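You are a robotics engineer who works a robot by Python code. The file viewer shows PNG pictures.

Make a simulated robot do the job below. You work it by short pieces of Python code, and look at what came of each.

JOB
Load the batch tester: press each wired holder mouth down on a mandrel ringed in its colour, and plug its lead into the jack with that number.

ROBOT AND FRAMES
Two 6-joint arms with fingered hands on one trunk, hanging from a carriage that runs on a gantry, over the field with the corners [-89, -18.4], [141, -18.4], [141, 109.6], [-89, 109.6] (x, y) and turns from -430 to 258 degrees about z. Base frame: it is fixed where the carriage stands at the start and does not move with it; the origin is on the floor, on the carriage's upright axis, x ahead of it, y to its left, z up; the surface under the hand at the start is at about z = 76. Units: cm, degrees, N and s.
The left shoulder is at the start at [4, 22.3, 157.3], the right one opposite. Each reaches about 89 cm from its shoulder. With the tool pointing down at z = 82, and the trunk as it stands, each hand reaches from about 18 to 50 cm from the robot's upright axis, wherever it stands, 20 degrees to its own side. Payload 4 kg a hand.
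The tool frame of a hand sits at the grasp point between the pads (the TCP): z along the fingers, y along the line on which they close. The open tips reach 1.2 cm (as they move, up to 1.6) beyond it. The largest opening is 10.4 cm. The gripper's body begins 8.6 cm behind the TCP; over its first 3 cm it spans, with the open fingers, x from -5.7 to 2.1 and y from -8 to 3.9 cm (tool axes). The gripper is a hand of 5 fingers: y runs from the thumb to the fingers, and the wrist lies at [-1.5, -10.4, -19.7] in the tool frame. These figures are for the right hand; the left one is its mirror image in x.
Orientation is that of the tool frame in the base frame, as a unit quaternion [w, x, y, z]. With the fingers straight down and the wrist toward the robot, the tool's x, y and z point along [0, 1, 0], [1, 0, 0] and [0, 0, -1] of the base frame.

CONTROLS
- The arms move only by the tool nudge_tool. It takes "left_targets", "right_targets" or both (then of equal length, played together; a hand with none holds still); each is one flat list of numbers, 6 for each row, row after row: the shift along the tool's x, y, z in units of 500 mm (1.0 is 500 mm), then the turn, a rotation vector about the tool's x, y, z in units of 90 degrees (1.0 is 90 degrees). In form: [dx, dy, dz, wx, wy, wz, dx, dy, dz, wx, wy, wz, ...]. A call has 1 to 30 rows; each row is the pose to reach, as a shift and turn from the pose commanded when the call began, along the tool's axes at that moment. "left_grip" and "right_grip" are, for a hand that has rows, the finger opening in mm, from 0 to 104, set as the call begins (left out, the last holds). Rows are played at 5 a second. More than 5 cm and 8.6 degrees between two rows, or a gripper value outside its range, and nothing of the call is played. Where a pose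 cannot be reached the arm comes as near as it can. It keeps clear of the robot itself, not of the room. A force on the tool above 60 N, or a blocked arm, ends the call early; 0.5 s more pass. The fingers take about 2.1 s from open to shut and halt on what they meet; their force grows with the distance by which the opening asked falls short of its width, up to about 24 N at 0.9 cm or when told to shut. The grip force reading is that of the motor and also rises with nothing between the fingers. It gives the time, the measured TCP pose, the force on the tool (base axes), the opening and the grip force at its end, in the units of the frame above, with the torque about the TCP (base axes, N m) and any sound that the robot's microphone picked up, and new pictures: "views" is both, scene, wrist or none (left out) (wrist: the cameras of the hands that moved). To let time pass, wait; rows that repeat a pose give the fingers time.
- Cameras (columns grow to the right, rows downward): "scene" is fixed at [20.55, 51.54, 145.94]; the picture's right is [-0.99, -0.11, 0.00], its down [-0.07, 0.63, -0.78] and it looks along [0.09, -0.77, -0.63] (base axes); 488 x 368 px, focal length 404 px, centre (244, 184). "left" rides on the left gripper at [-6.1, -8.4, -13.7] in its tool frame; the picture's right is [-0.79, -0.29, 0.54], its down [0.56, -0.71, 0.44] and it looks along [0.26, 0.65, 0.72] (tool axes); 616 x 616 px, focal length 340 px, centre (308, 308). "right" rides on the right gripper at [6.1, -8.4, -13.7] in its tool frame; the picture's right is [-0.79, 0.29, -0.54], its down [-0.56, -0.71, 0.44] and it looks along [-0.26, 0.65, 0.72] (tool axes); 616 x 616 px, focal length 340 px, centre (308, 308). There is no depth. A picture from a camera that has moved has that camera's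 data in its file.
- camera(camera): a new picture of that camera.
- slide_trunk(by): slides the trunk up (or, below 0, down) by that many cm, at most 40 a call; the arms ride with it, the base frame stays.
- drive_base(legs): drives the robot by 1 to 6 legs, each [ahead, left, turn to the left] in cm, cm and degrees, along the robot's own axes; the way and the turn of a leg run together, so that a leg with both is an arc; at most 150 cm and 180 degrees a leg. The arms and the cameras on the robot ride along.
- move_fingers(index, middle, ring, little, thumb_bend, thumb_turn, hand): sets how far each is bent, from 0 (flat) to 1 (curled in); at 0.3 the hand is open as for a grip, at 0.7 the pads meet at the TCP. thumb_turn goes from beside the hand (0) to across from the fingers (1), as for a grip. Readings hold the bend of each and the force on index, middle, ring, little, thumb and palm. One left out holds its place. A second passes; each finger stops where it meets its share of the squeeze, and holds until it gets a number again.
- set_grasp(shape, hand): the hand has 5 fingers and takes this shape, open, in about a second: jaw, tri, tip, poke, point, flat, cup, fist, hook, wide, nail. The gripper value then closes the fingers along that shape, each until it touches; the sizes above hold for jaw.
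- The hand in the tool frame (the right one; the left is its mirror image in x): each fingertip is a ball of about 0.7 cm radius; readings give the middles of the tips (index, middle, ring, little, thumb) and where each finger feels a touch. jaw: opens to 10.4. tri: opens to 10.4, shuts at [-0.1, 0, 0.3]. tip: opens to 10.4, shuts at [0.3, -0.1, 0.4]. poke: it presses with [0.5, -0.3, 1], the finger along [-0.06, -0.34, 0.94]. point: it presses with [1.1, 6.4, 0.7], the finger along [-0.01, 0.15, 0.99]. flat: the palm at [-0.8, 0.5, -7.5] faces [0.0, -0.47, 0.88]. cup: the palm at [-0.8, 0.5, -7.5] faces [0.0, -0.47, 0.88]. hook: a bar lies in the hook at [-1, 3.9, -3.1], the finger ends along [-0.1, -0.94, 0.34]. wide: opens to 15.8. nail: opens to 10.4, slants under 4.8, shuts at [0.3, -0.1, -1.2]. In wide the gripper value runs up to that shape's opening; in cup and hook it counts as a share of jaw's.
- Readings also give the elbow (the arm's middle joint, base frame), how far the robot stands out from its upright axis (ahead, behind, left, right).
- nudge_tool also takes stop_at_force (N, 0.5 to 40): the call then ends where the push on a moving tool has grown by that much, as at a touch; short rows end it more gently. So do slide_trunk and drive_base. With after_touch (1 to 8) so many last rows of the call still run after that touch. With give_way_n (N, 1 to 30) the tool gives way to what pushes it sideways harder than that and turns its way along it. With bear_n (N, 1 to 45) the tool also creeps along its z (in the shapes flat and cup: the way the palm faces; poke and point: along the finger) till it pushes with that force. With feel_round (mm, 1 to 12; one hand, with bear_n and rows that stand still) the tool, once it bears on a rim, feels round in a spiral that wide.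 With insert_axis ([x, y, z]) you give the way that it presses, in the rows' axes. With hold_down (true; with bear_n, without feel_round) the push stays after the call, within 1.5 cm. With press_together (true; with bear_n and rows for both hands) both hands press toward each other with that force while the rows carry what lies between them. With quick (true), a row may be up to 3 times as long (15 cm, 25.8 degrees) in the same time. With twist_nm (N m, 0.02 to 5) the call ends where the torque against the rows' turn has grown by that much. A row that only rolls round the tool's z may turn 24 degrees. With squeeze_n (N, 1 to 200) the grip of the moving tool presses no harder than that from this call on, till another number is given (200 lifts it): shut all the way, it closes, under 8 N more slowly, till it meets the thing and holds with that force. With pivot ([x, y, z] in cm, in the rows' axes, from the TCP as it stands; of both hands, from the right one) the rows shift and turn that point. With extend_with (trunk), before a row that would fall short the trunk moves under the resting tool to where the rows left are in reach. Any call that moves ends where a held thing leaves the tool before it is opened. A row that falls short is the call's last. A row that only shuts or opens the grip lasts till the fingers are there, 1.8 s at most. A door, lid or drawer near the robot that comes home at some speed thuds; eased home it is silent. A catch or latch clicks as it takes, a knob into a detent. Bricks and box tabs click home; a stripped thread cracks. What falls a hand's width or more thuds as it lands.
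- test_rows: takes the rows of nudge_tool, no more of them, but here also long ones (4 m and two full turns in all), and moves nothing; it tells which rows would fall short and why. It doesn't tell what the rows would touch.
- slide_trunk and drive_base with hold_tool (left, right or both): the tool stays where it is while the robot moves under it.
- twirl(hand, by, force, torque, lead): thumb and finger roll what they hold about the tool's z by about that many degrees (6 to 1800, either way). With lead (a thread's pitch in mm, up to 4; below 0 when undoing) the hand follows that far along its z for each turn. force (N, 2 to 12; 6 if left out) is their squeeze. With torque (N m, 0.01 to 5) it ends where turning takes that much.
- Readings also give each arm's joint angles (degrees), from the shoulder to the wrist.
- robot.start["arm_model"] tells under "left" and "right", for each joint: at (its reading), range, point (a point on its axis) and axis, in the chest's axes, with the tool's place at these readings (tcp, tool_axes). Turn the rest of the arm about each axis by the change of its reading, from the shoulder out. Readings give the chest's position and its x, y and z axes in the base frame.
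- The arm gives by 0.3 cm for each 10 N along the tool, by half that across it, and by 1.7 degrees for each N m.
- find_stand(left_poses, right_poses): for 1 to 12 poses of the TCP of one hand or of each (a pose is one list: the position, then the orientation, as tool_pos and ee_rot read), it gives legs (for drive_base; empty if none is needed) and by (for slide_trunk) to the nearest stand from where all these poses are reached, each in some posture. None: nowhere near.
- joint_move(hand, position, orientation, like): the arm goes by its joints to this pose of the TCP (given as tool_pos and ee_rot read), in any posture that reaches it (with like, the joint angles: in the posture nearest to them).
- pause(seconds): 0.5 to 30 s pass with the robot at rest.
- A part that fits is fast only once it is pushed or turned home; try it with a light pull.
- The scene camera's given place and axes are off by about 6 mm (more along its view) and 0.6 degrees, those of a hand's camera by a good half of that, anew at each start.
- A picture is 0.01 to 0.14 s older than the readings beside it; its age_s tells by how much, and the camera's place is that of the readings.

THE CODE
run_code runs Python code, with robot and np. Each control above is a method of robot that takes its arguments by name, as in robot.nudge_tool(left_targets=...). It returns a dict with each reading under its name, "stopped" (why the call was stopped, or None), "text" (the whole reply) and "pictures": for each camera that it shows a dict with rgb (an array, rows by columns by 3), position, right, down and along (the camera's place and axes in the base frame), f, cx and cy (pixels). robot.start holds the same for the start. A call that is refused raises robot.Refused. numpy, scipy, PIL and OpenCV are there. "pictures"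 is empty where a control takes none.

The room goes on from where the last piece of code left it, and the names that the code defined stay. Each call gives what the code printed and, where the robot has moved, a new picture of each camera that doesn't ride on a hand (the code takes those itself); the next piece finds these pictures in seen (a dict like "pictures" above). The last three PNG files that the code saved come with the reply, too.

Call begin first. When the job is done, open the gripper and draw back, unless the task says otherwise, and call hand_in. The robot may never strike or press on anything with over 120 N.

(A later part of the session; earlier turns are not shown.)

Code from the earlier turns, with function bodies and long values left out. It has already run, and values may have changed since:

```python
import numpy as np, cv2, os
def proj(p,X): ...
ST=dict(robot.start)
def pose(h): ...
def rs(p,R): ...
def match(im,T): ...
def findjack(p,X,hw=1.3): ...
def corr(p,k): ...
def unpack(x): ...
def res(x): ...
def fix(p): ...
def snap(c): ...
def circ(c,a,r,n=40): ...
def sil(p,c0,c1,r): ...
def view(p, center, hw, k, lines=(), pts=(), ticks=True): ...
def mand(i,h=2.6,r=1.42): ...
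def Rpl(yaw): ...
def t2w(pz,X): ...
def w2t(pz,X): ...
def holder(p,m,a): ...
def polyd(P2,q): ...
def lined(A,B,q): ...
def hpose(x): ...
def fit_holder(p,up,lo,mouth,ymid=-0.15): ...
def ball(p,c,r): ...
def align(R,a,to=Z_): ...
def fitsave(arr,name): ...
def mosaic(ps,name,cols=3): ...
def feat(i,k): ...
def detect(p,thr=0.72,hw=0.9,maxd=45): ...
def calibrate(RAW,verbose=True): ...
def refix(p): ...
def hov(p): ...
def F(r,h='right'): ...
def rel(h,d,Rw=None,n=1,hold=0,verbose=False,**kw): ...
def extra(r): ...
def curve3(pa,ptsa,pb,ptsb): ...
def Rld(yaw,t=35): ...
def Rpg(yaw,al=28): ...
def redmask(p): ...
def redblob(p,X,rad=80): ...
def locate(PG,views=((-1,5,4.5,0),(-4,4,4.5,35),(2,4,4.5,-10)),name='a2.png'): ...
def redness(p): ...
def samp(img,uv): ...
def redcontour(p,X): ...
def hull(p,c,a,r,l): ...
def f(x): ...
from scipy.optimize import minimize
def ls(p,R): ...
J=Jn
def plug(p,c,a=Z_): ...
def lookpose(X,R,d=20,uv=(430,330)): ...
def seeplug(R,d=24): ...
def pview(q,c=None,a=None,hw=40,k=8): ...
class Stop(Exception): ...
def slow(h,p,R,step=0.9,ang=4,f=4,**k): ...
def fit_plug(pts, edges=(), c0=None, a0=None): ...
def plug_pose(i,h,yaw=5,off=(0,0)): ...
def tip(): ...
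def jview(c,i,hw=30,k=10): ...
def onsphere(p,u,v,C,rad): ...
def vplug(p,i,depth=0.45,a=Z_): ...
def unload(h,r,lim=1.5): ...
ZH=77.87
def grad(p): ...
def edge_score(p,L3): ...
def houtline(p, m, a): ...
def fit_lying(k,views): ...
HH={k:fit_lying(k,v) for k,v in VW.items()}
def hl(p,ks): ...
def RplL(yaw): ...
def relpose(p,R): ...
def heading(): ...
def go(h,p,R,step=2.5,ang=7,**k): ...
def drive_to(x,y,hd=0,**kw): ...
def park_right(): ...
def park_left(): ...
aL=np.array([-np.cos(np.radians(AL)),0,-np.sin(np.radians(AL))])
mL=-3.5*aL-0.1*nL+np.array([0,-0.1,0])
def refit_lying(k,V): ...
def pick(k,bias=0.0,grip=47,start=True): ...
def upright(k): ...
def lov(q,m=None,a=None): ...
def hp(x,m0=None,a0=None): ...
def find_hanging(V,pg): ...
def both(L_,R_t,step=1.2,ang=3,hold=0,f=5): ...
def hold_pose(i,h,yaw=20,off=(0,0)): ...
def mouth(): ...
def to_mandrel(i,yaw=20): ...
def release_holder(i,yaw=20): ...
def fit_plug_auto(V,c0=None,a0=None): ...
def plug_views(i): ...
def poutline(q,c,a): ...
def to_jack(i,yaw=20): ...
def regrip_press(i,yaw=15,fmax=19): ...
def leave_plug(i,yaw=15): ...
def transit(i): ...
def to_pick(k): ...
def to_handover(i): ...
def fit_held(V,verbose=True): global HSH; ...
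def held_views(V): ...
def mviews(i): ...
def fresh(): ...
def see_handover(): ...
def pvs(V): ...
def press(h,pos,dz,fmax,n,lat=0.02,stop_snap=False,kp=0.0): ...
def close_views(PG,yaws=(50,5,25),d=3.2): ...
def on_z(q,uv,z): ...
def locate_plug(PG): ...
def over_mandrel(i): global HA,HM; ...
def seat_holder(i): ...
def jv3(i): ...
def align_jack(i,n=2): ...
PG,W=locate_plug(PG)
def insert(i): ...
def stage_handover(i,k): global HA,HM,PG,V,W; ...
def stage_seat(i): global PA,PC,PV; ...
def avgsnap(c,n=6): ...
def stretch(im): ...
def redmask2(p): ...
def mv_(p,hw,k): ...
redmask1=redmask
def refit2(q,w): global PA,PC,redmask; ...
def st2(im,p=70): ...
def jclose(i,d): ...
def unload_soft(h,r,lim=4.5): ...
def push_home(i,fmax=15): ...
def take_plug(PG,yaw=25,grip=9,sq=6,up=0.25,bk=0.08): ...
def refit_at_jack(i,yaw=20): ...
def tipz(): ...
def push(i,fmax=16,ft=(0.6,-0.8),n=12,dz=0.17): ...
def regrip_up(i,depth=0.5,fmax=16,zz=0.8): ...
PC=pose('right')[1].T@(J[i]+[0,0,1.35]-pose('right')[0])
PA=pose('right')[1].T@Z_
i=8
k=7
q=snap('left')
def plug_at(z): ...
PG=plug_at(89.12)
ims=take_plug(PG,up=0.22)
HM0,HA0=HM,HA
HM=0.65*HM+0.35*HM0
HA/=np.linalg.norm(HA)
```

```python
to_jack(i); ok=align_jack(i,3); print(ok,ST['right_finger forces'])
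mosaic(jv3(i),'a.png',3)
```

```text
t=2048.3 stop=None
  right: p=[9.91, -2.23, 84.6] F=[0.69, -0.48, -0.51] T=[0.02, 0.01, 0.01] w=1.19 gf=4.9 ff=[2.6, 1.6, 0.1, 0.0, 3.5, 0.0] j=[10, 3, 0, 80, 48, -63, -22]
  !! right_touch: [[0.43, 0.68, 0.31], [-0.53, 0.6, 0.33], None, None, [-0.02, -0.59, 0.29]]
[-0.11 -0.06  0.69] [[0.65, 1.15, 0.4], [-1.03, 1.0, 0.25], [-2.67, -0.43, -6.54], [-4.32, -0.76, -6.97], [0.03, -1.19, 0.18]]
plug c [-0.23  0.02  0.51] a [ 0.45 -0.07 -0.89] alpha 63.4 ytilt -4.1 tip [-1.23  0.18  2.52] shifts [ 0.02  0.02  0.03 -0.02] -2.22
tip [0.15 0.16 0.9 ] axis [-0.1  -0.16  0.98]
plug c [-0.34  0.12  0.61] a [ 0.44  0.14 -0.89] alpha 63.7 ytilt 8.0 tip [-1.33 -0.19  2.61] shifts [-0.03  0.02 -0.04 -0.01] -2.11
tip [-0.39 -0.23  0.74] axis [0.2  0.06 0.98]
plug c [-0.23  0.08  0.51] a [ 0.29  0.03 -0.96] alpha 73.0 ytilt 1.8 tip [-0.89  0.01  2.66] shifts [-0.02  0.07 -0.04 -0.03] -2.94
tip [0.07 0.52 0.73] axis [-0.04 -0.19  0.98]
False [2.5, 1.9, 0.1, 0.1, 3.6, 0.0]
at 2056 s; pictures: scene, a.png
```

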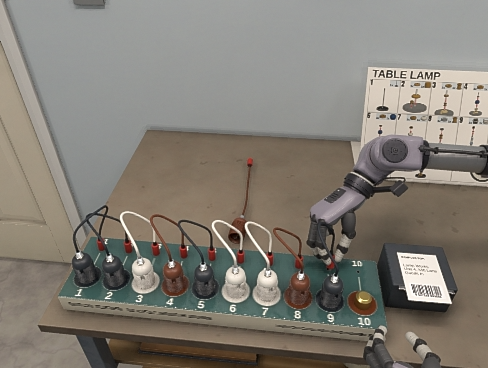

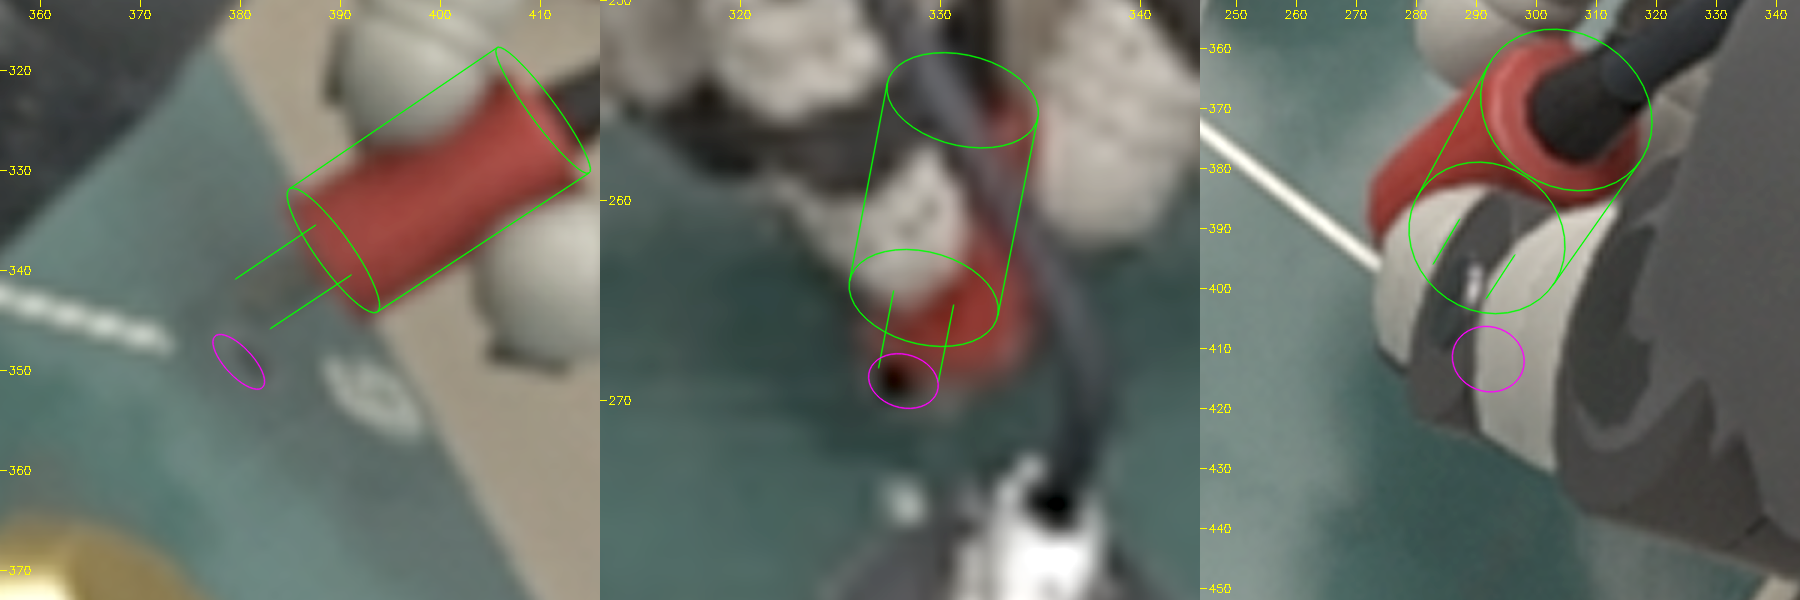

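```python
import io,contextlib,re
def refit_multi(i,als=(70,78,86)):
    global PC,PA,redmask
    q=avgsnap('left',4); q['rt']=pose('right'); w=avgsnap('right',3); w['rt']=w['tool']; res=[]
    redmask=redmask2
    try:
        for al in als:
            a0=np.array([np.cos(np.radians(al)),0.05,-np.sin(np.radians(al))]); a0/=np.linalg.norm(a0)
            top=PC+1.0*PA; c0=top-1.0*a0
            buf=io.StringIO()
            with contextlib.redirect_stdout(buf): c,a=fit_plug_auto([q,w],c0,a0)
            t=buf.getvalue().strip(); res.append((float(t.split()[-1]),c,a)); print(al,t)
    finally: redmask=redmask1
    _,PC,PA=min(res,key=lambda x:x[0]); print('tip',tip()-J[i],'axis',pose('right')[1]@PA)
refit_multi(i,(76,84,92))
mosaic(jv3(i),'a.png',3)
```

```text
76 plug c [0.2  0.01 0.56] a [-0.13  0.09 -0.99] alpha 97.6 ytilt 5.1 tip [ 0.5  -0.19  2.78] shifts [-0.    0.04  0.03 -0.  ] -3.91
84 plug c [0.19 0.03 0.58] a [-0.13  0.08 -0.99] alpha 97.4 ytilt 4.8 tip [ 0.48 -0.16  2.81] shifts [ 0.02  0.05 -0.1   0.02] -3.97
92 plug c [0.23 0.   0.55] a [-0.17  0.1  -0.98] alpha 99.6 ytilt 5.7 tip [ 0.6  -0.22  2.76] shifts [-0.01  0.04 -0.09 -0.03] -4.02
tip [-0.69  1.71  1.27] axis [ 0.19 -0.55  0.81]
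at 2056 s; pictures: a.png
```

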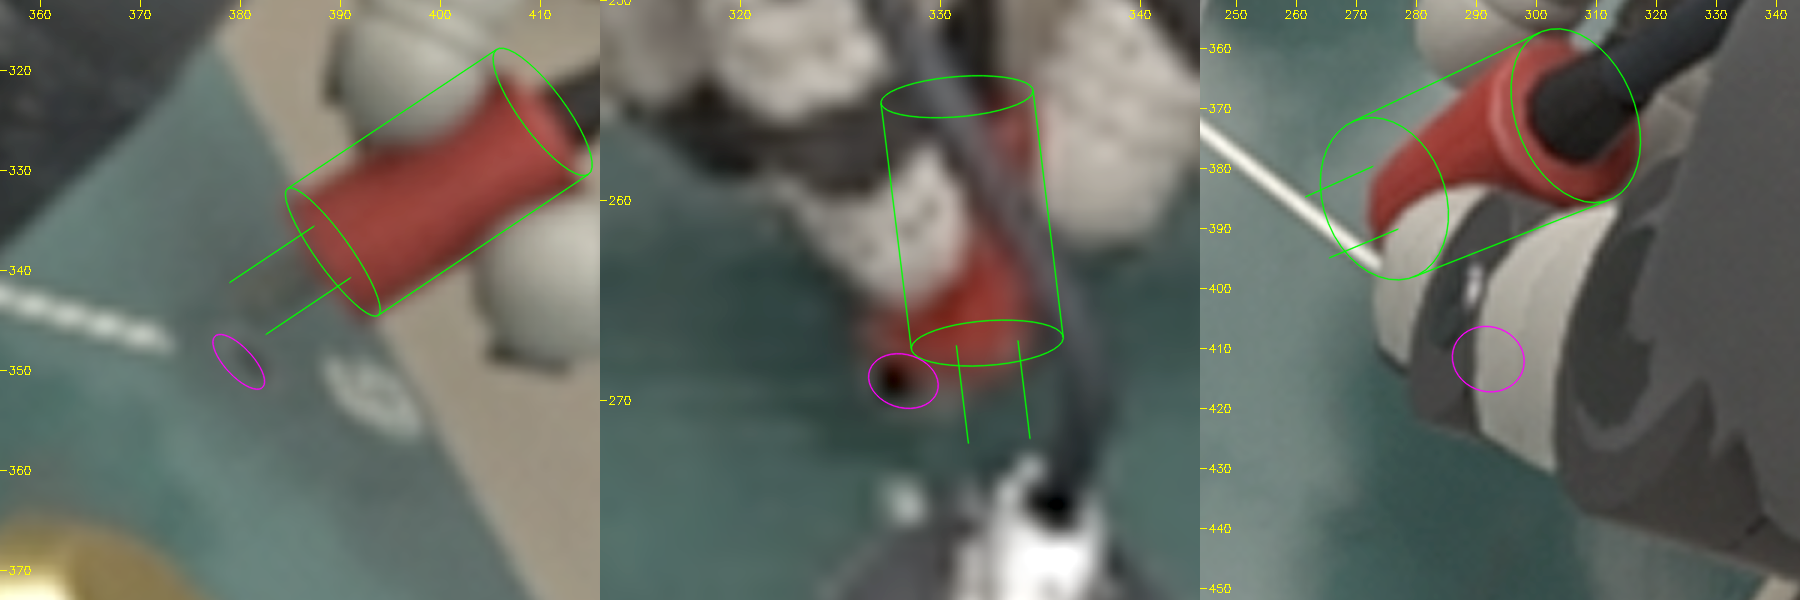

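```python
def sil_pts(q,X,rad=42):
    a=np.asarray(q['rgb']).astype(float); r_,g,b=a[...,0],a[...,1],a[...,2]
    d=cv2.GaussianBlur(((r_-g)/(r_+g+10)).astype(np.float32),(0,0),0.6)
    red=redmask2(q)>0; green=(g>1.1*r_+2)
    uv=proj(q,X); yy,xx=np.mgrid[:a.shape[0],:a.shape[1]]; near=np.hypot(xx-uv[0],yy-uv[1])<rad
    m=((r_-g)>0.45*np.percentile((r_-g)[red&near],40)-6)&near&(cv2.dilate(red.astype(np.uint8),np.ones((5,5),np.uint8))>0)
    edge=m&~(cv2.erode(m.astype(np.uint8),np.array([[0,1,0],[1,1,1],[0,1,0]],np.uint8))>0)
    k=edge&(cv2.dilate(green.astype(np.uint8),np.ones((5,5),np.uint8))>0)
    return np.stack([xx[k],yy[k]],1)+0.5
def fit_plug3(V,c0,a0):
    RC=[];SP=[]
    for q in V:
        X=t2w(q['rt'],c0); uv=proj(q,X); yy,xx=np.nonzero(redmask2(q) if q['c']=='right' else redmask(q)); k=np.hypot(xx-uv[0],yy-uv[1])<(40 if q['c']=='right' else 20)
        P2=np.stack([xx[k],yy[k]],1).astype(np.float32)+0.5
        RC.append(cv2.convexHull(P2)[:,0] if len(P2)>5 else np.zeros((0,2))); SP.append(sil_pts(q,X,42 if q['c']=='right' else 20))
    def un(x): 
        a=np.array([np.cos(x[3]),np.tan(x[4]),-np.sin(x[3])]); return x[:3],a/np.linalg.norm(a)
    def sc_(x):
        c,a=un(x); s=0
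        for q,rc,sp in zip(V,RC,SP):
            cw=t2w(q['rt'],c); aw=q['rt'][1]@a
            if q['c']=='left': cw=cw+x[5]*q['right']+x[6]*q['down']; s+=0.03*(x[5]**2+x[6]**2)/0.08**2
            L,W_=poutline(q,cw,aw); s-=sum(w*np.minimum(edge_score(q,l),0.07).sum() for l,w in zip(L,W_))
            h=hull(q,cw,aw,0.72,2.45); D=lambda P:np.array([cv2.pointPolygonTest(h,(float(u),float(v)),True) for u,v in P])
            if len(rc): s+=0.96*np.mean(np.clip(-D(rc),0,8))
            if len(sp)>3: s+=(0.9 if q['c']=='right' else 0.5)*np.mean(np.clip(np.abs(D(sp)-0.4),0,8))
        return s+0.02*(np.sum(((c-c0)/0.35)**2)+((x[4]-0.07)/0.12)**2)
    res=[]; top=c0+a0; sg=np.array([.12,.12,.12,.08,.06,.04,.04])
    for al in (68,75,82,89,None,None):
        if al: a=np.array([np.cos(np.radians(al)),0.06,-np.sin(np.radians(al))]); x0=np.r_[top-a,np.radians(al),0.06,0,0]
        else: x0=min(res,key=lambda s:s.fun).x
        res.append(minimize(sc_,x0,method='Nelder-Mead',options=dict(initial_simplex=x0+np.vstack([np.zeros(7),np.diag(sg)]),xatol=.01,fatol=.003,maxfev=600)))
    print([(round(np.degrees(s.x[3])),round(s.fun,2)) for s in res],[len(p) for p in SP])
    b=min(res,key=lambda s:s.fun); c,a=un(b.x); print('plug c',c,'alpha',round(np.degrees(b.x[3]),1),'ytilt',round(np.degrees(b.x[4]),1),'shift',b.x[5:]); return c,a
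def refit_at_jack(i,yaw=20):
    global PC,PA
    q=avgsnap('left',4); q['rt']=pose('right'); w=avgsnap('right',3); w['rt']=w['tool']
    PC,PA=fit_plug3([q,w],PC,PA); return q,w
q,w=refit_at_jack(i); print('tip',tip()-J[i],'axis',pose('right')[1]@PA)
mosaic(jv3(i),'a.png',3)
```

```text
[(82, np.float64(-2.79)), (85, np.float64(-3.76)), (85, np.float64(-3.81)), (86, np.float64(-3.77)), (85, np.float64(-3.81)), (85, np.float64(-3.82))] [7, 16]
plug c [-0.    0.04  0.55] alpha 85.3 ytilt 2.6 shift [-0.03  0.07]
tip [-0.26  1.13  0.92] axis [ 0.05 -0.37  0.93]
at 2056 s; pictures: a.png
```

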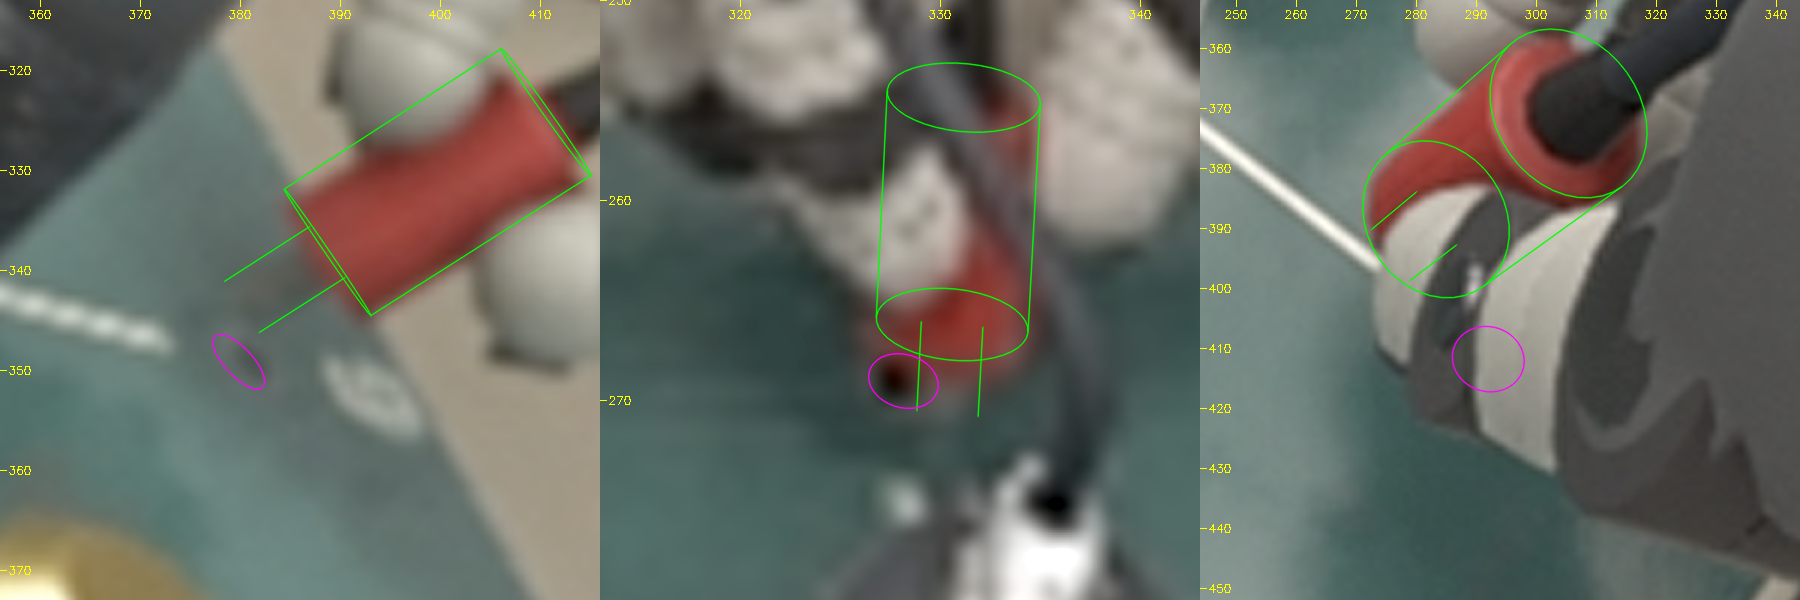

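```python
slow('right',*plug_pose(i,0.7,20),step=0.3,ang=3,hold=3,verbose=False)
ok=align_jack(i,2); print(ok,ST['right_finger forces'],F(fresh()))
mosaic(jv3(i),'a.png',3)
```

```text
[(82, np.float64(-4.31)), (83, np.float64(-4.45)), (82, np.float64(-4.44)), (83, np.float64(-4.44)), (83, np.float64(-4.45)), (83, np.float64(-4.45))] [13, 24]
plug c [-0.1   0.08  0.59] alpha 82.7 ytilt 3.4 shift [-0.02  0.1 ]
tip [ 0.03 -0.17  0.63] axis [-0.    0.02  1.  ]
[(82, np.float64(-4.61)), (82, np.float64(-4.61)), (83, np.float64(-4.63)), (83, np.float64(-4.63)), (83, np.float64(-4.64)), (83, np.float64(-4.64))] [13, 24]
plug c [ 0.09 -0.04  0.61] alpha 82.7 ytilt 0.0 shift [-0.02  0.05]
tip [-0.05  0.18  0.67] axis [-0.06 -0.02  1.  ]
False [2.4, 2.1, 0.0, 0.0, 3.5, 0.1] [-0.28 -0.23  0.37]
at 2069 s; pictures: scene, a.png
```

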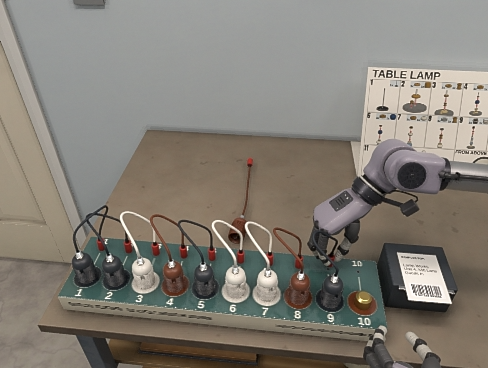

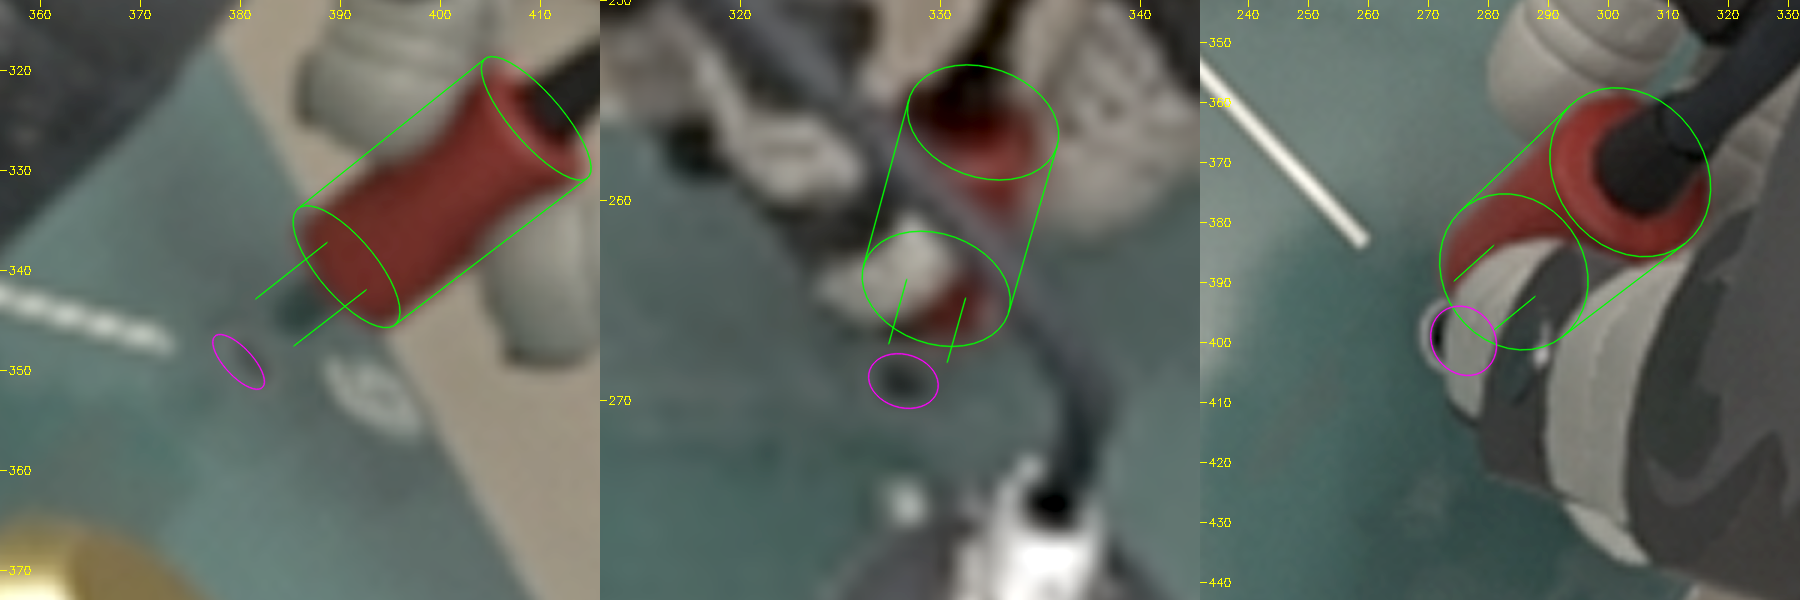

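```python
PC=np.array([0.0,0.02,0.6]); PA=np.array([np.cos(np.radians(82.7)),0.03,-np.sin(np.radians(82.7))]); PA/=np.linalg.norm(PA); print(tip()-J[i])
r,hd=press('right',lambda:tip()-J[i],0.17,1.7,9,lat=0,kp=0.6)
q=avgsnap('left',8)
mosaic([st2(view(q,J[i]+[0,0,0.3],12,25),75)]+jclose(i,0.35),'a.png',2)
```

```text
[-0.03  0.1   0.67]
0 [-0.1   0.12  0.67] [-0.13 -0.71 -0.19] [2.4, 2.0, 0.0, 0.1, 3.5] 1.2  
1 [ 0.11 -0.1   0.35] [ 0.08 -0.44  0.02] [2.4, 2.0, 0.0, 0.0, 3.6] 1.2  
2 [-0.12  0.11  0.19] [ 0.01 -0.71 -0.08] [2.3, 1.7, 0.0, 0.0, 3.2] 1.2  
3 [0.01 0.04 0.09] [-0.54 -0.58  0.66] [2.3, 1.6, 0.0, 0.1, 3.6] 1.2  
4 [-0.05  0.05 -0.14] [-0.51 -0.39  2.21] [2.3, 1.6, 0.0, 0.1, 3.8] 1.18
at 2076 s; pictures: scene, a.png
```

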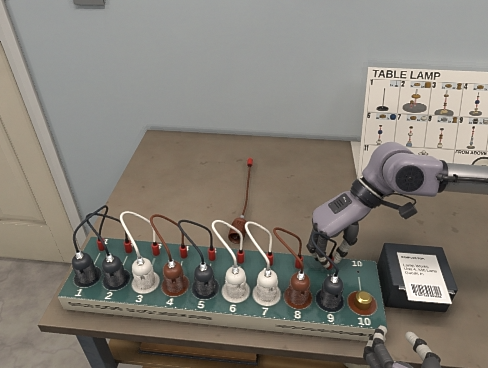

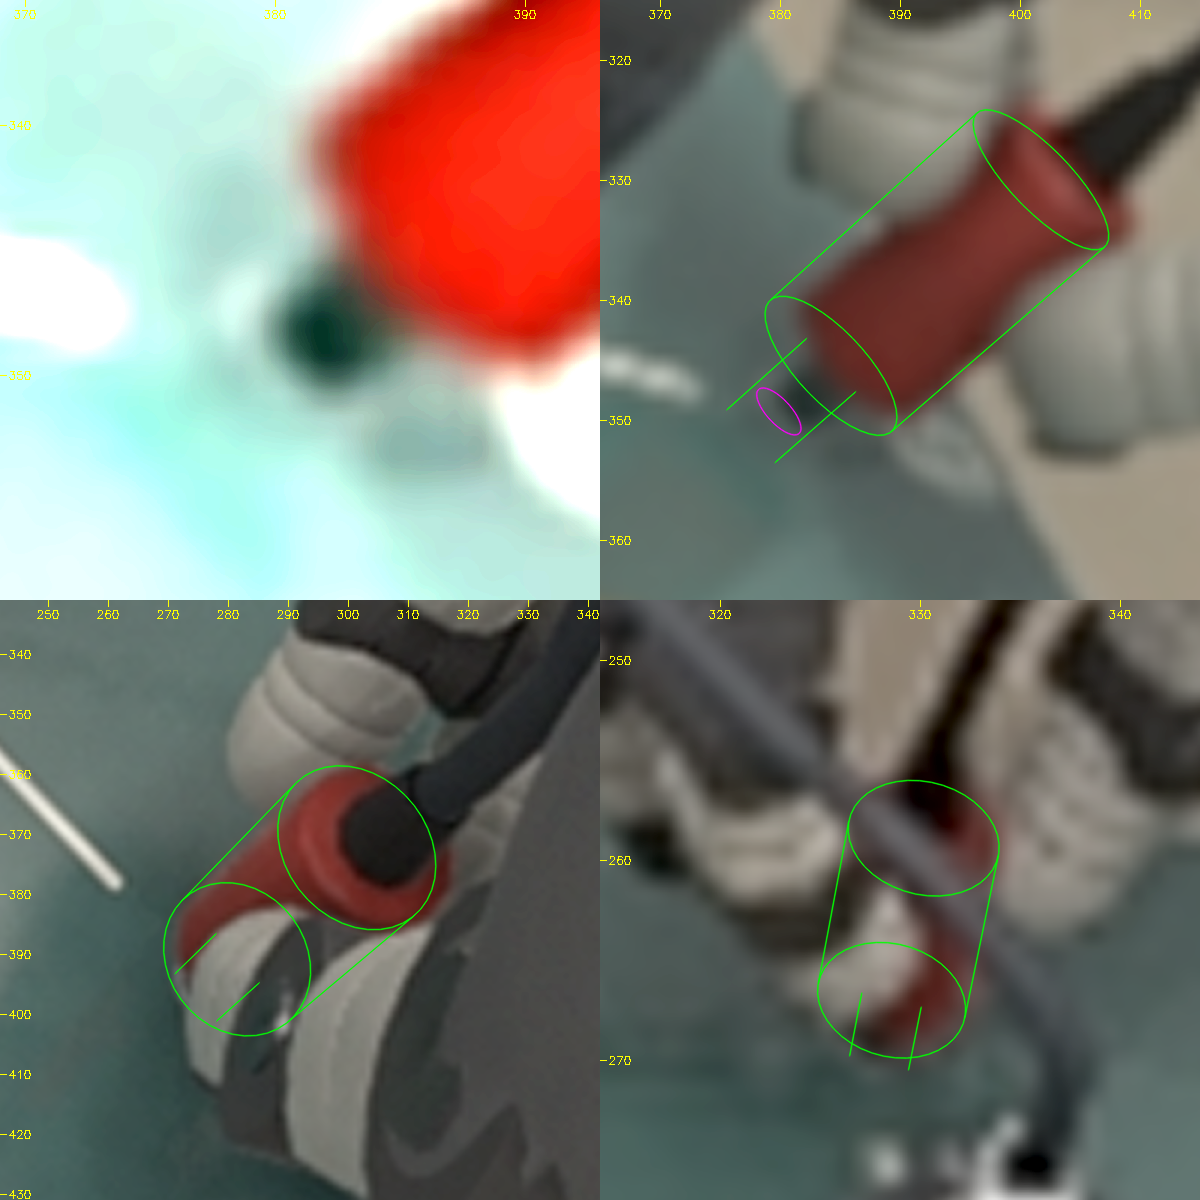

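```python
r=rel('right',(-0.03,0.1,-0.13),hold=3); print(tip()-J[i],F(r),ST['right_finger forces'])
im0=jclose(i,0.35); mosaic(im0,'b.png',3)
assert (tip()-J[i])[2]<-0.15 or F(r)[2]<3.8
r=rel('right',(0,0,0),hold=3,right_grip=0,squeeze_n=14); print(tip()-J[i],F(r),ST['right_finger forces'],tipz())
r,hd=push(i)
mosaic(jclose(i,1.0 if hd else 0.6),'a.png',3)
```

```text
[ 0.   -0.   -0.03] [-0.68 -0.11  3.22] [2.3, 1.7, 0.0, 0.0, 4.1, 0.1]
[ 0.01 -0.01 -0.02] [-0.69 -0.55  3.08] [7.2, 6.6, 0.0, 0.0, 13.1, 0.0] 1.72721375241413
0 [-0.02  0.03 -0.22] [-0.23 -1.07  4.9 ] [7.4, 7.4, 0.0, 0.0, 13.3] 1.53  
1 [ 0.02  0.21 -0.26] [-0.38 -0.98  5.85] [7.5, 7.2, 0.0, 0.0, 13.7] 1.49  
2 [ 0.05 -0.03 -0.4 ] [-0.16 -0.57  7.29] [7.8, 7.3, 0.1, 0.1, 13.7] 1.35  
3 [ 0.07 -0.04 -0.49] [-0.51 -1.04  9.19] [7.8, 7.5, 0.0, 0.1, 14.3] 1.26  
4 [ 0.02 -0.06 -0.7 ] [ 0.67 -0.86  8.  ] [8.1, 8.3, 0.1, 0.0, 13.5] 1.05  
5 [ 0.08  0.05 -0.89] [ 0.36 -0.62  8.31] [8.0, 8.1, 0.0, 0.0, 13.6] 0.86  [('heard', 'snap')]
at 2083 s; pictures: scene, b.png, a.png
```

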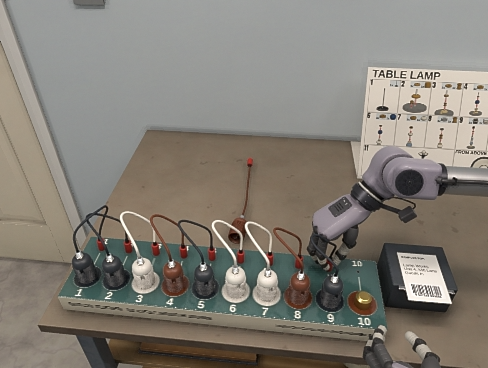

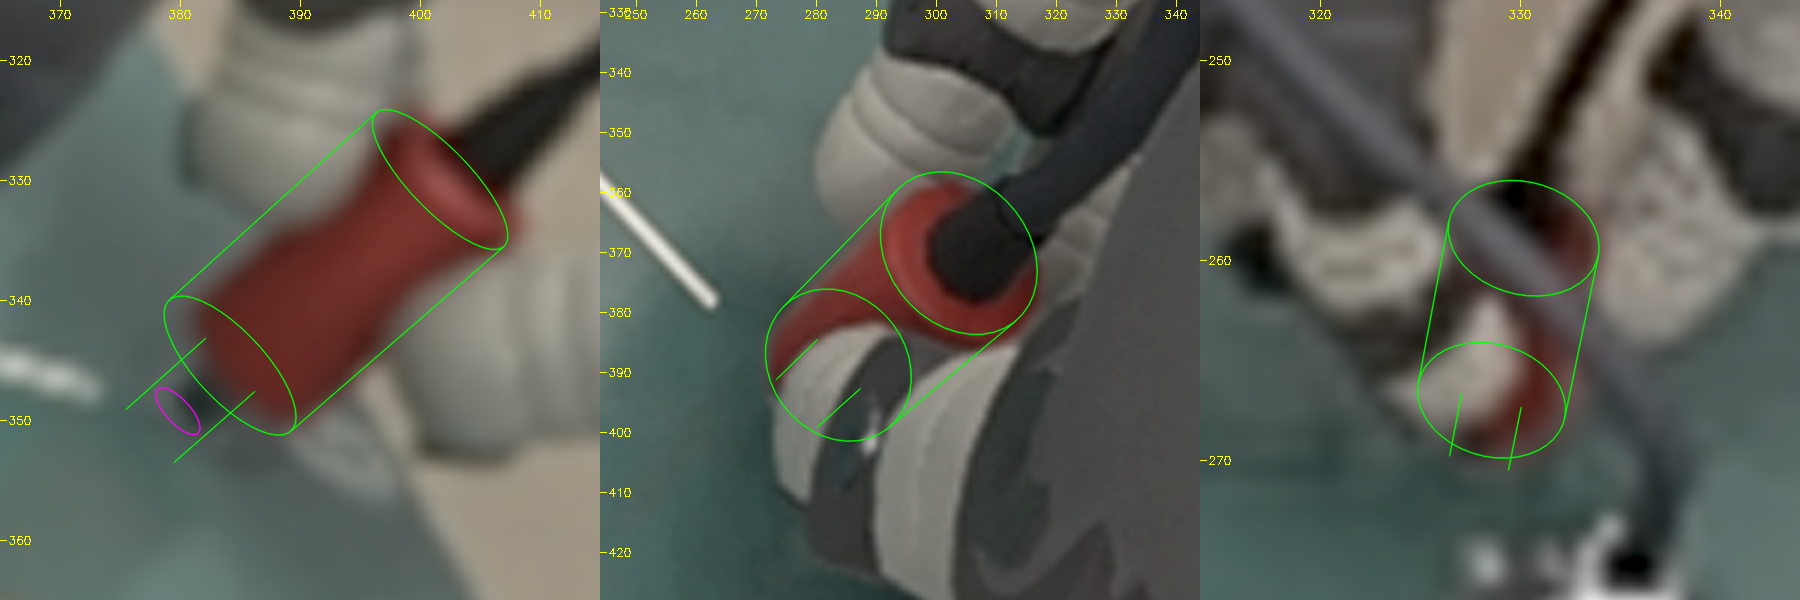

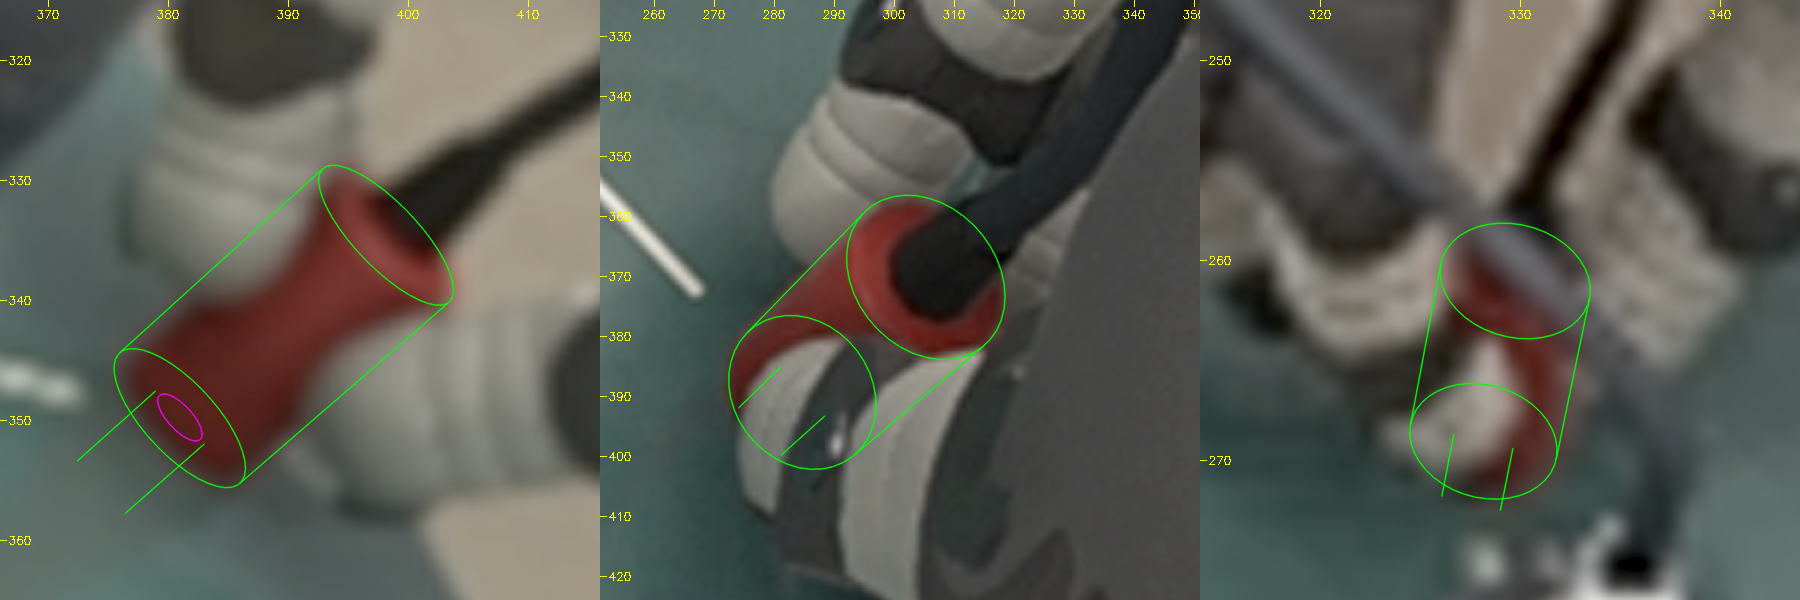

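```python
r,_=push(i,fmax=11.5,ft=(0.3,-0.4),n=3,dz=0.15); r=unload_soft('right',r)
ims=leave_plug(i); mosaic(ims,'b.png',2)
transit(8); i=9; k=6
HH[6]=np.array([30.2,-11.4,-2.0])
V=to_pick(k); refit_lying(k,V)
mosaic([view(q,(HH[k][0],HH[k][1]-3,ZH),100,3.6,hl(q,[6])) for q in V],'a.png',2)
```

```text
0 [ 0.09  0.06 -0.93] [-0.68 -0.19  9.78] [8.3, 7.1, 0.0, 0.0, 14.2] 0.82  
1 [ 0.03  0.01 -0.92] [-0.33  0.23 11.97] [8.6, 7.6, 0.0, 0.0, 14.0] 0.82  
unloaded [ 0.49 -0.12  4.23]
holder 6 [ 30.2 -11.4  -2. ] -> [ 30.23 -11.53  -6.58]
at 2118 s; pictures: scene, b.png, a.png
```

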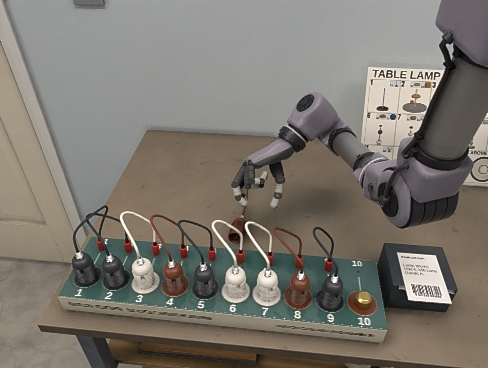

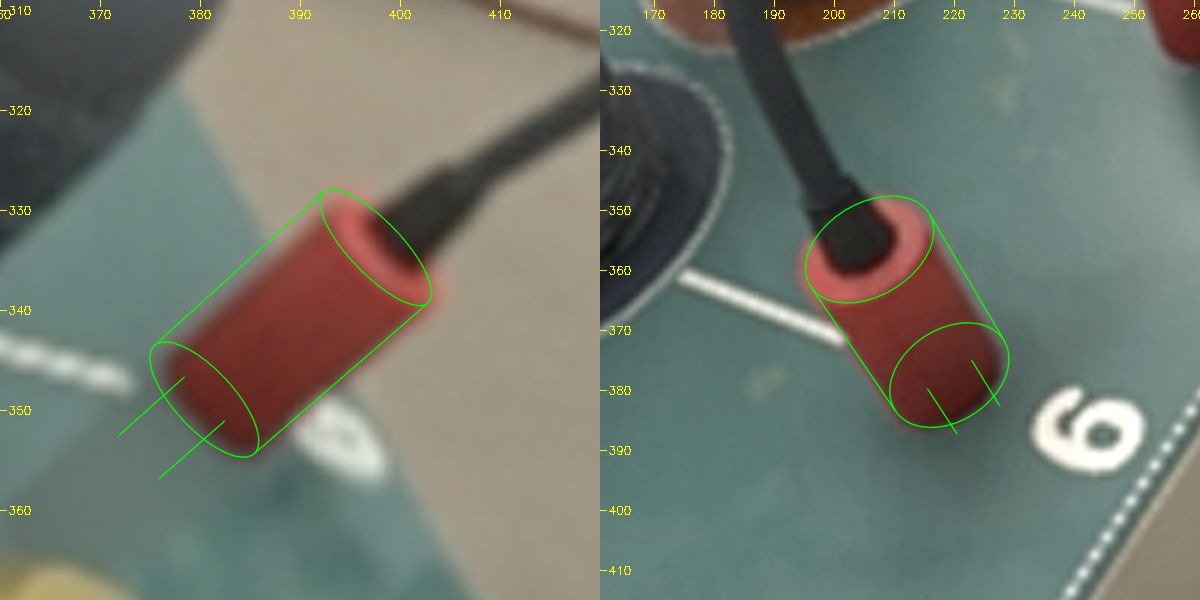

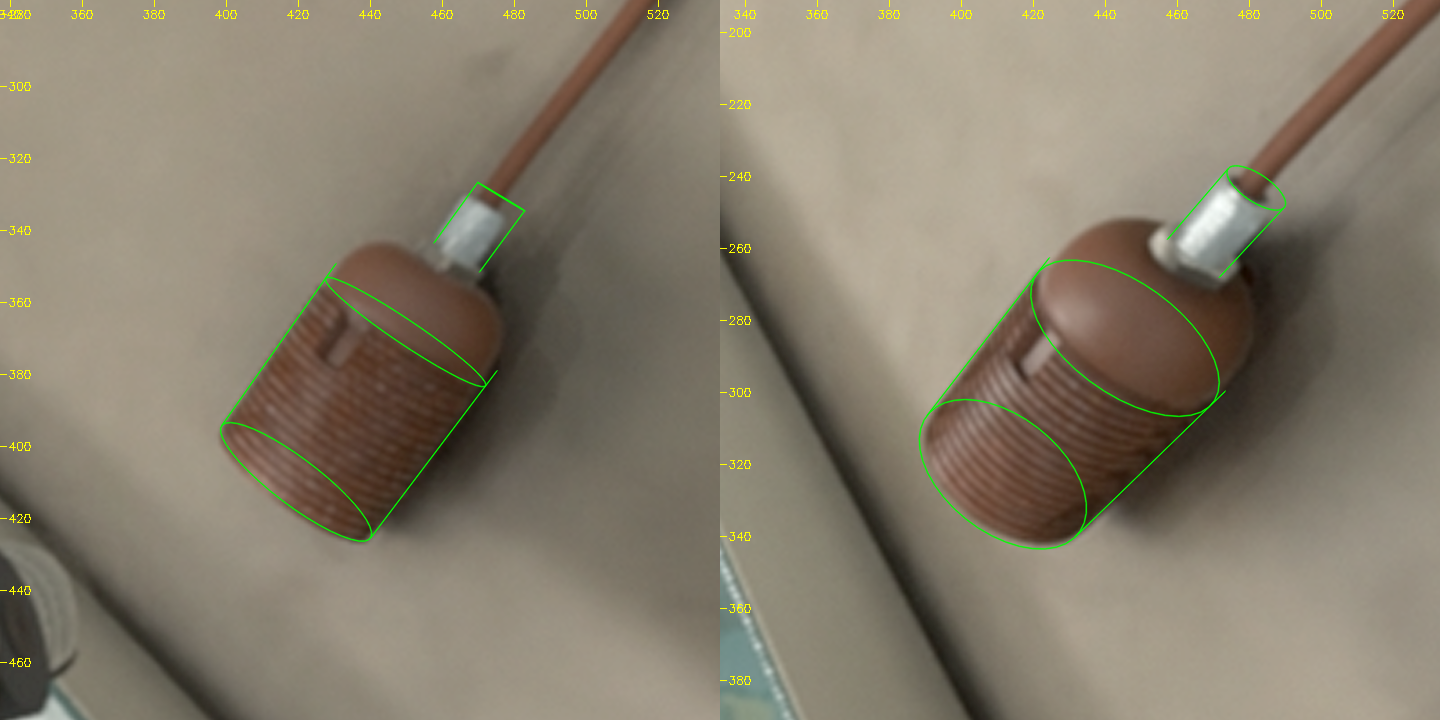

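```python
tgt,R=pick(k,bias=0.0,grip=52)
stage_handover(i,k); print(mouth())
```

```text
down [ 0.07 -0.04  0.07] [ 0.15  0.08 -0.28] False None
t=2124.5 stop=None
  left: p=[29.99, -15.05, 78.03] F=[-0.01, -0.2, 0.04] T=[-0.02, 0.03, 0.0] w=2.98 gf=20.8 ff=[9.2, 10.7, 0.0, 0.0, 19.0, 0.1] j=[12, 1, 0, 48, -50, -80, 68]
  !! left_touch: [[-0.75, 1.8, 0.22], [0.84, 1.81, 0.5], None, None, [0.16, -1.79, 0.23]]
[[-0.71, 2.13, 0.35], [1.05, 2.19, 0.38], [2.76, -0.58, -6.29], [4.23, -0.9, -6.72], [-0.08, -2.31, 0.34]]
t=2131.8 stop=None
  left: p=[30.28, -20.59, 101.11] F=[-0.17, -0.12, -0.5] T=[0.01, 0.0, 0.02] w=2.97 gf=20.5 ff=[8.8, 10.7, 0.0, 0.1, 18.8, 0.1] j=[-29, 24, 0, 117, -27, -42, 123]
  !! left_touch: [[-0.69, 1.82, 0.14], [0.86, 1.77, 0.32], None, None, [0.16, -1.77, 0.19]]
[-2.03 -0.56 99.42]
held: y,n,axial,tilt y,tilt n,shift [ 0.08  0.08 -0.15  2.26  6.33  0.09 -0.05  0.05] -15.45
held: y,n,axial,tilt y,tilt n,shift [ 0.08  0.08 -0.14  2.27  6.34  0.09 -0.07  0.06] -15.45
held: y,n,axial,tilt y,tilt n,shift [ 0.08  0.08 -0.14  2.28  6.34  0.09 -0.07  0.06] -15.44
held: y,n,axial,tilt y,tilt n,shift [ 0.02 -0.03  0.02  2.71  0.54  0.15 -0.05 -0.01] -15.18
plug [-1.66 -7.65 88.92] [array([0.3, 0.2]), array([-0.1, -0.4])] [np.int32(387), np.int32(377)]
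plug rel. mouth [  0.36  -7.09 -10.5 ]
plug [-1.67 -7.47 88.42] [array([-0.2,  1.5]), array([-0.4,  0.1]), array([ 0.1, -1.4])] [-0.01  0.18 -0.5 ] [1006, 933, 980]
[-2.12 -0.84 99.28]
at 2164 s; pictures: scene, a.png
```

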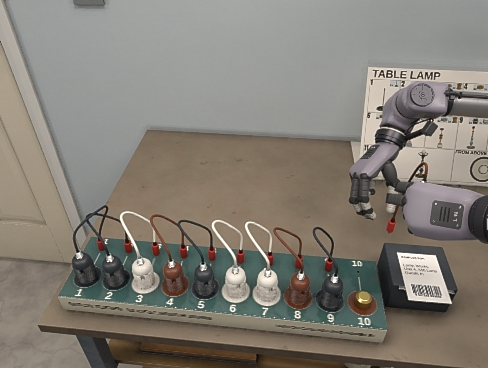

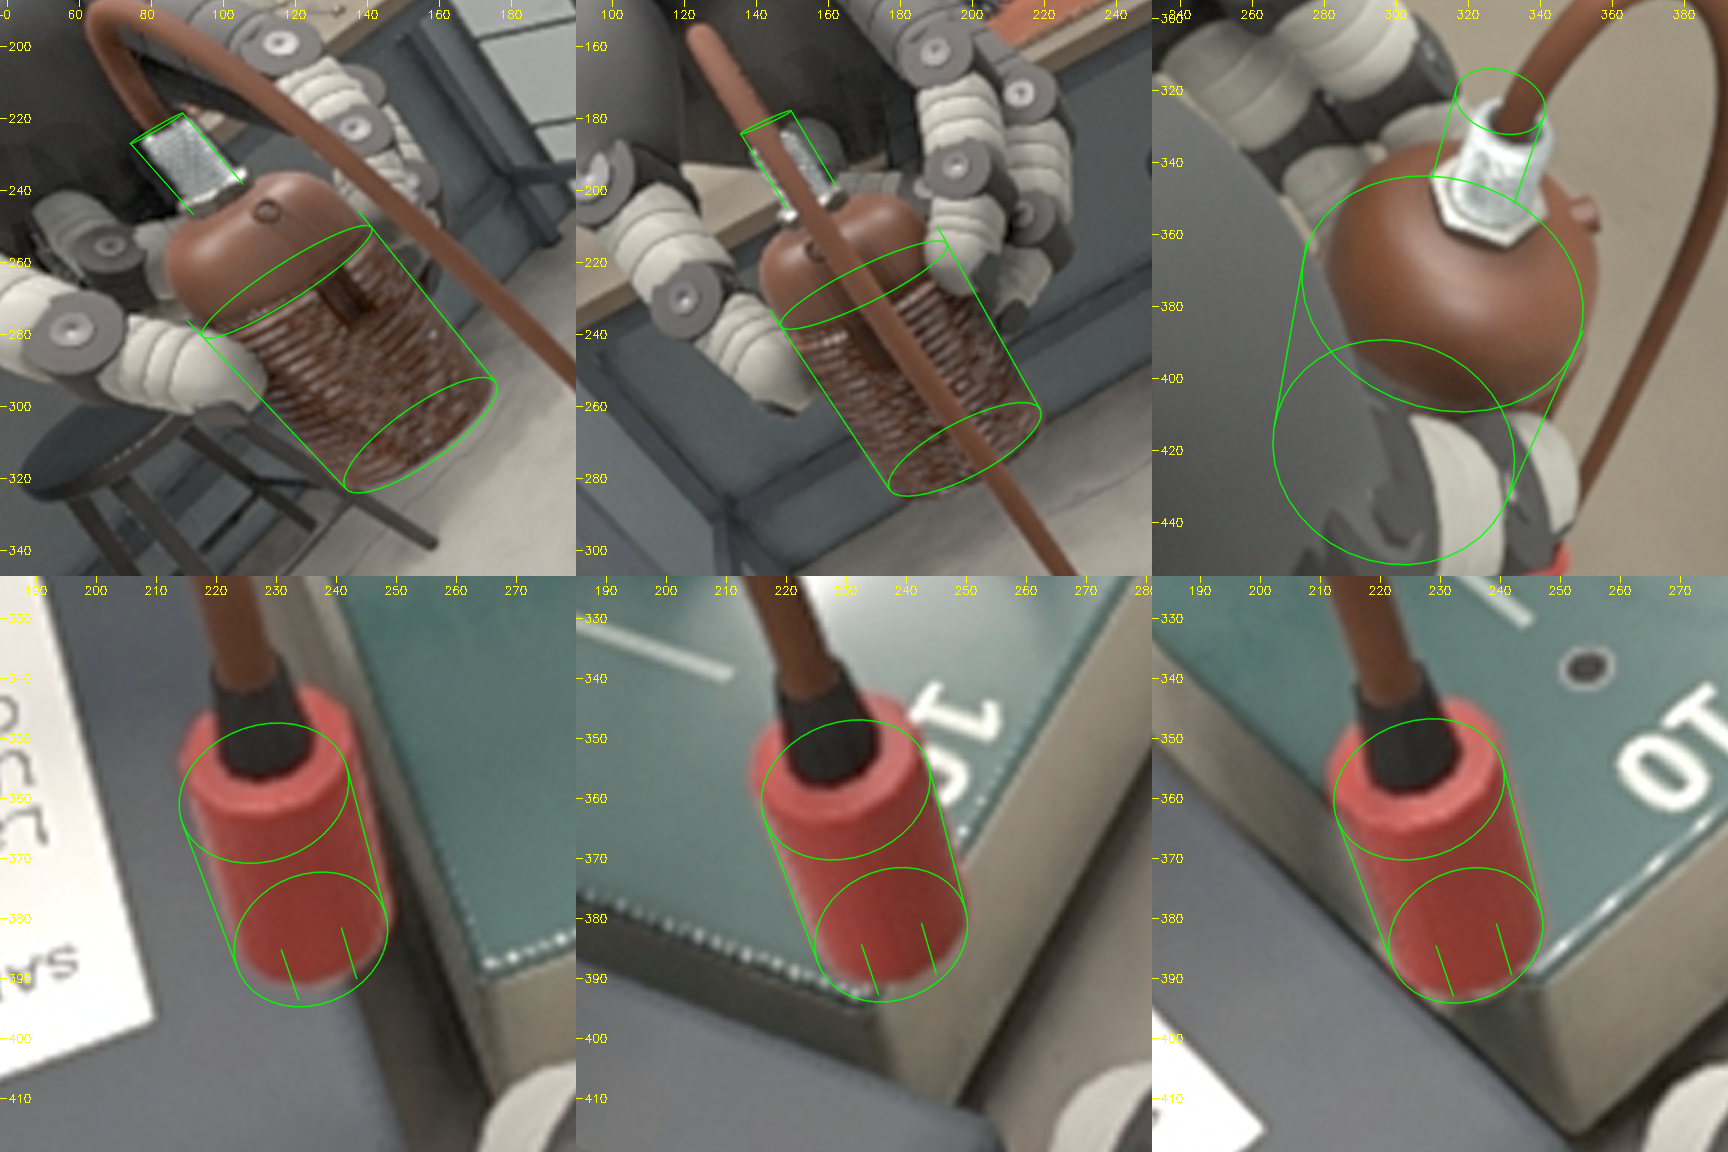

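```python
HM,HA=hp(np.array([0.04,0.02,-0.07,2.5,3.4]))
PG=plug_at(88.85); print(PG)
ims=take_plug(PG,up=0.22,bk=0.02); mosaic(ims,'b.png',3)
HM0,HA0=HM,HA
mosaic(over_mandrel(i),'a.png',3)
```

```text
[-1.86 -7.81 88.85]
pre-grip correction [-0.09  0.19  0.  ] 938
at grip: blob [301.08 385.34] 851
t=2169.9 stop=None
  right: p=[-1.88, -7.63, 89.73] F=[0.02, 0.05, -0.11] T=[-0.01, 0.0, 0.0] w=1.28 gf=6.1 ff=[1.7, 2.5, 0.0, 0.0, 4.2, 0.0] j=[12, -9, 0, 81, 35, -71, -18]
  !! right_touch: [[0.45, 0.7, 0.15], [-0.85, 0.71, 0.37], None, None, [0.0, -0.59, 0.21]]
t=2171.0 stop=None
  right: p=[-1.88, -7.63, 89.73] F=[-0.04, -0.01, 0.1] T=[-0.01, 0.02, -0.01] w=1.11 gf=4.8 ff=[1.6, 2.3, 0.1, 0.0, 3.7, 0.0] j=[12, -9, 0, 81, 35, -71, -18]
  !! right_touch: [[0.44, 0.7, 0.14], [-0.79, 0.75, 0.49], None, None, [0.04, -0.64, 0.26]]
t=2184.2 stop=None
  left: p=[4.19, 5.35, 87.12] F=[0.45, 0.45, -0.31] T=[-0.01, 0.0, 0.01] w=2.97 gf=17.2 ff=[6.9, 9.3, 0.1, 0.0, 15.4, 0.1] j=[4, -11, 0, 87, 24, -38, 19]
  !! left_touch: [[-0.61, 1.77, 0.26], [0.9, 1.86, 0.46], None, None, [0.09, -1.81, 0.27]]
[ 0.08 -0.26  2.59]
held: y,n,axial,tilt y,tilt n,shift [ 0.03  0.32 -0.02  0.65  6.47 -0.04 -0.05 -0.17] -11.83
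held: y,n,axial,tilt y,tilt n,shift [ 0.02  0.33 -0.01  0.64  6.47 -0.03 -0.06 -0.18] -11.82
held: y,n,axial,tilt y,tilt n,shift [ 0.02  0.33 -0.01  0.66  6.46 -0.03 -0.06 -0.18] -11.82
held: y,n,axial,tilt y,tilt n,shift [ 0.12  0.25 -0.08 -0.65  8.36 -0.12  0.13 -0.19] -11.56
mouth [ 0.12 -0.12  2.66] axis [-0.05  0.04  1.  ] plug grip [0.9, 3.0, 0.0, 0.1, 3.5, 0.0]
at 2185 s; pictures: scene, b.png, a.png
```

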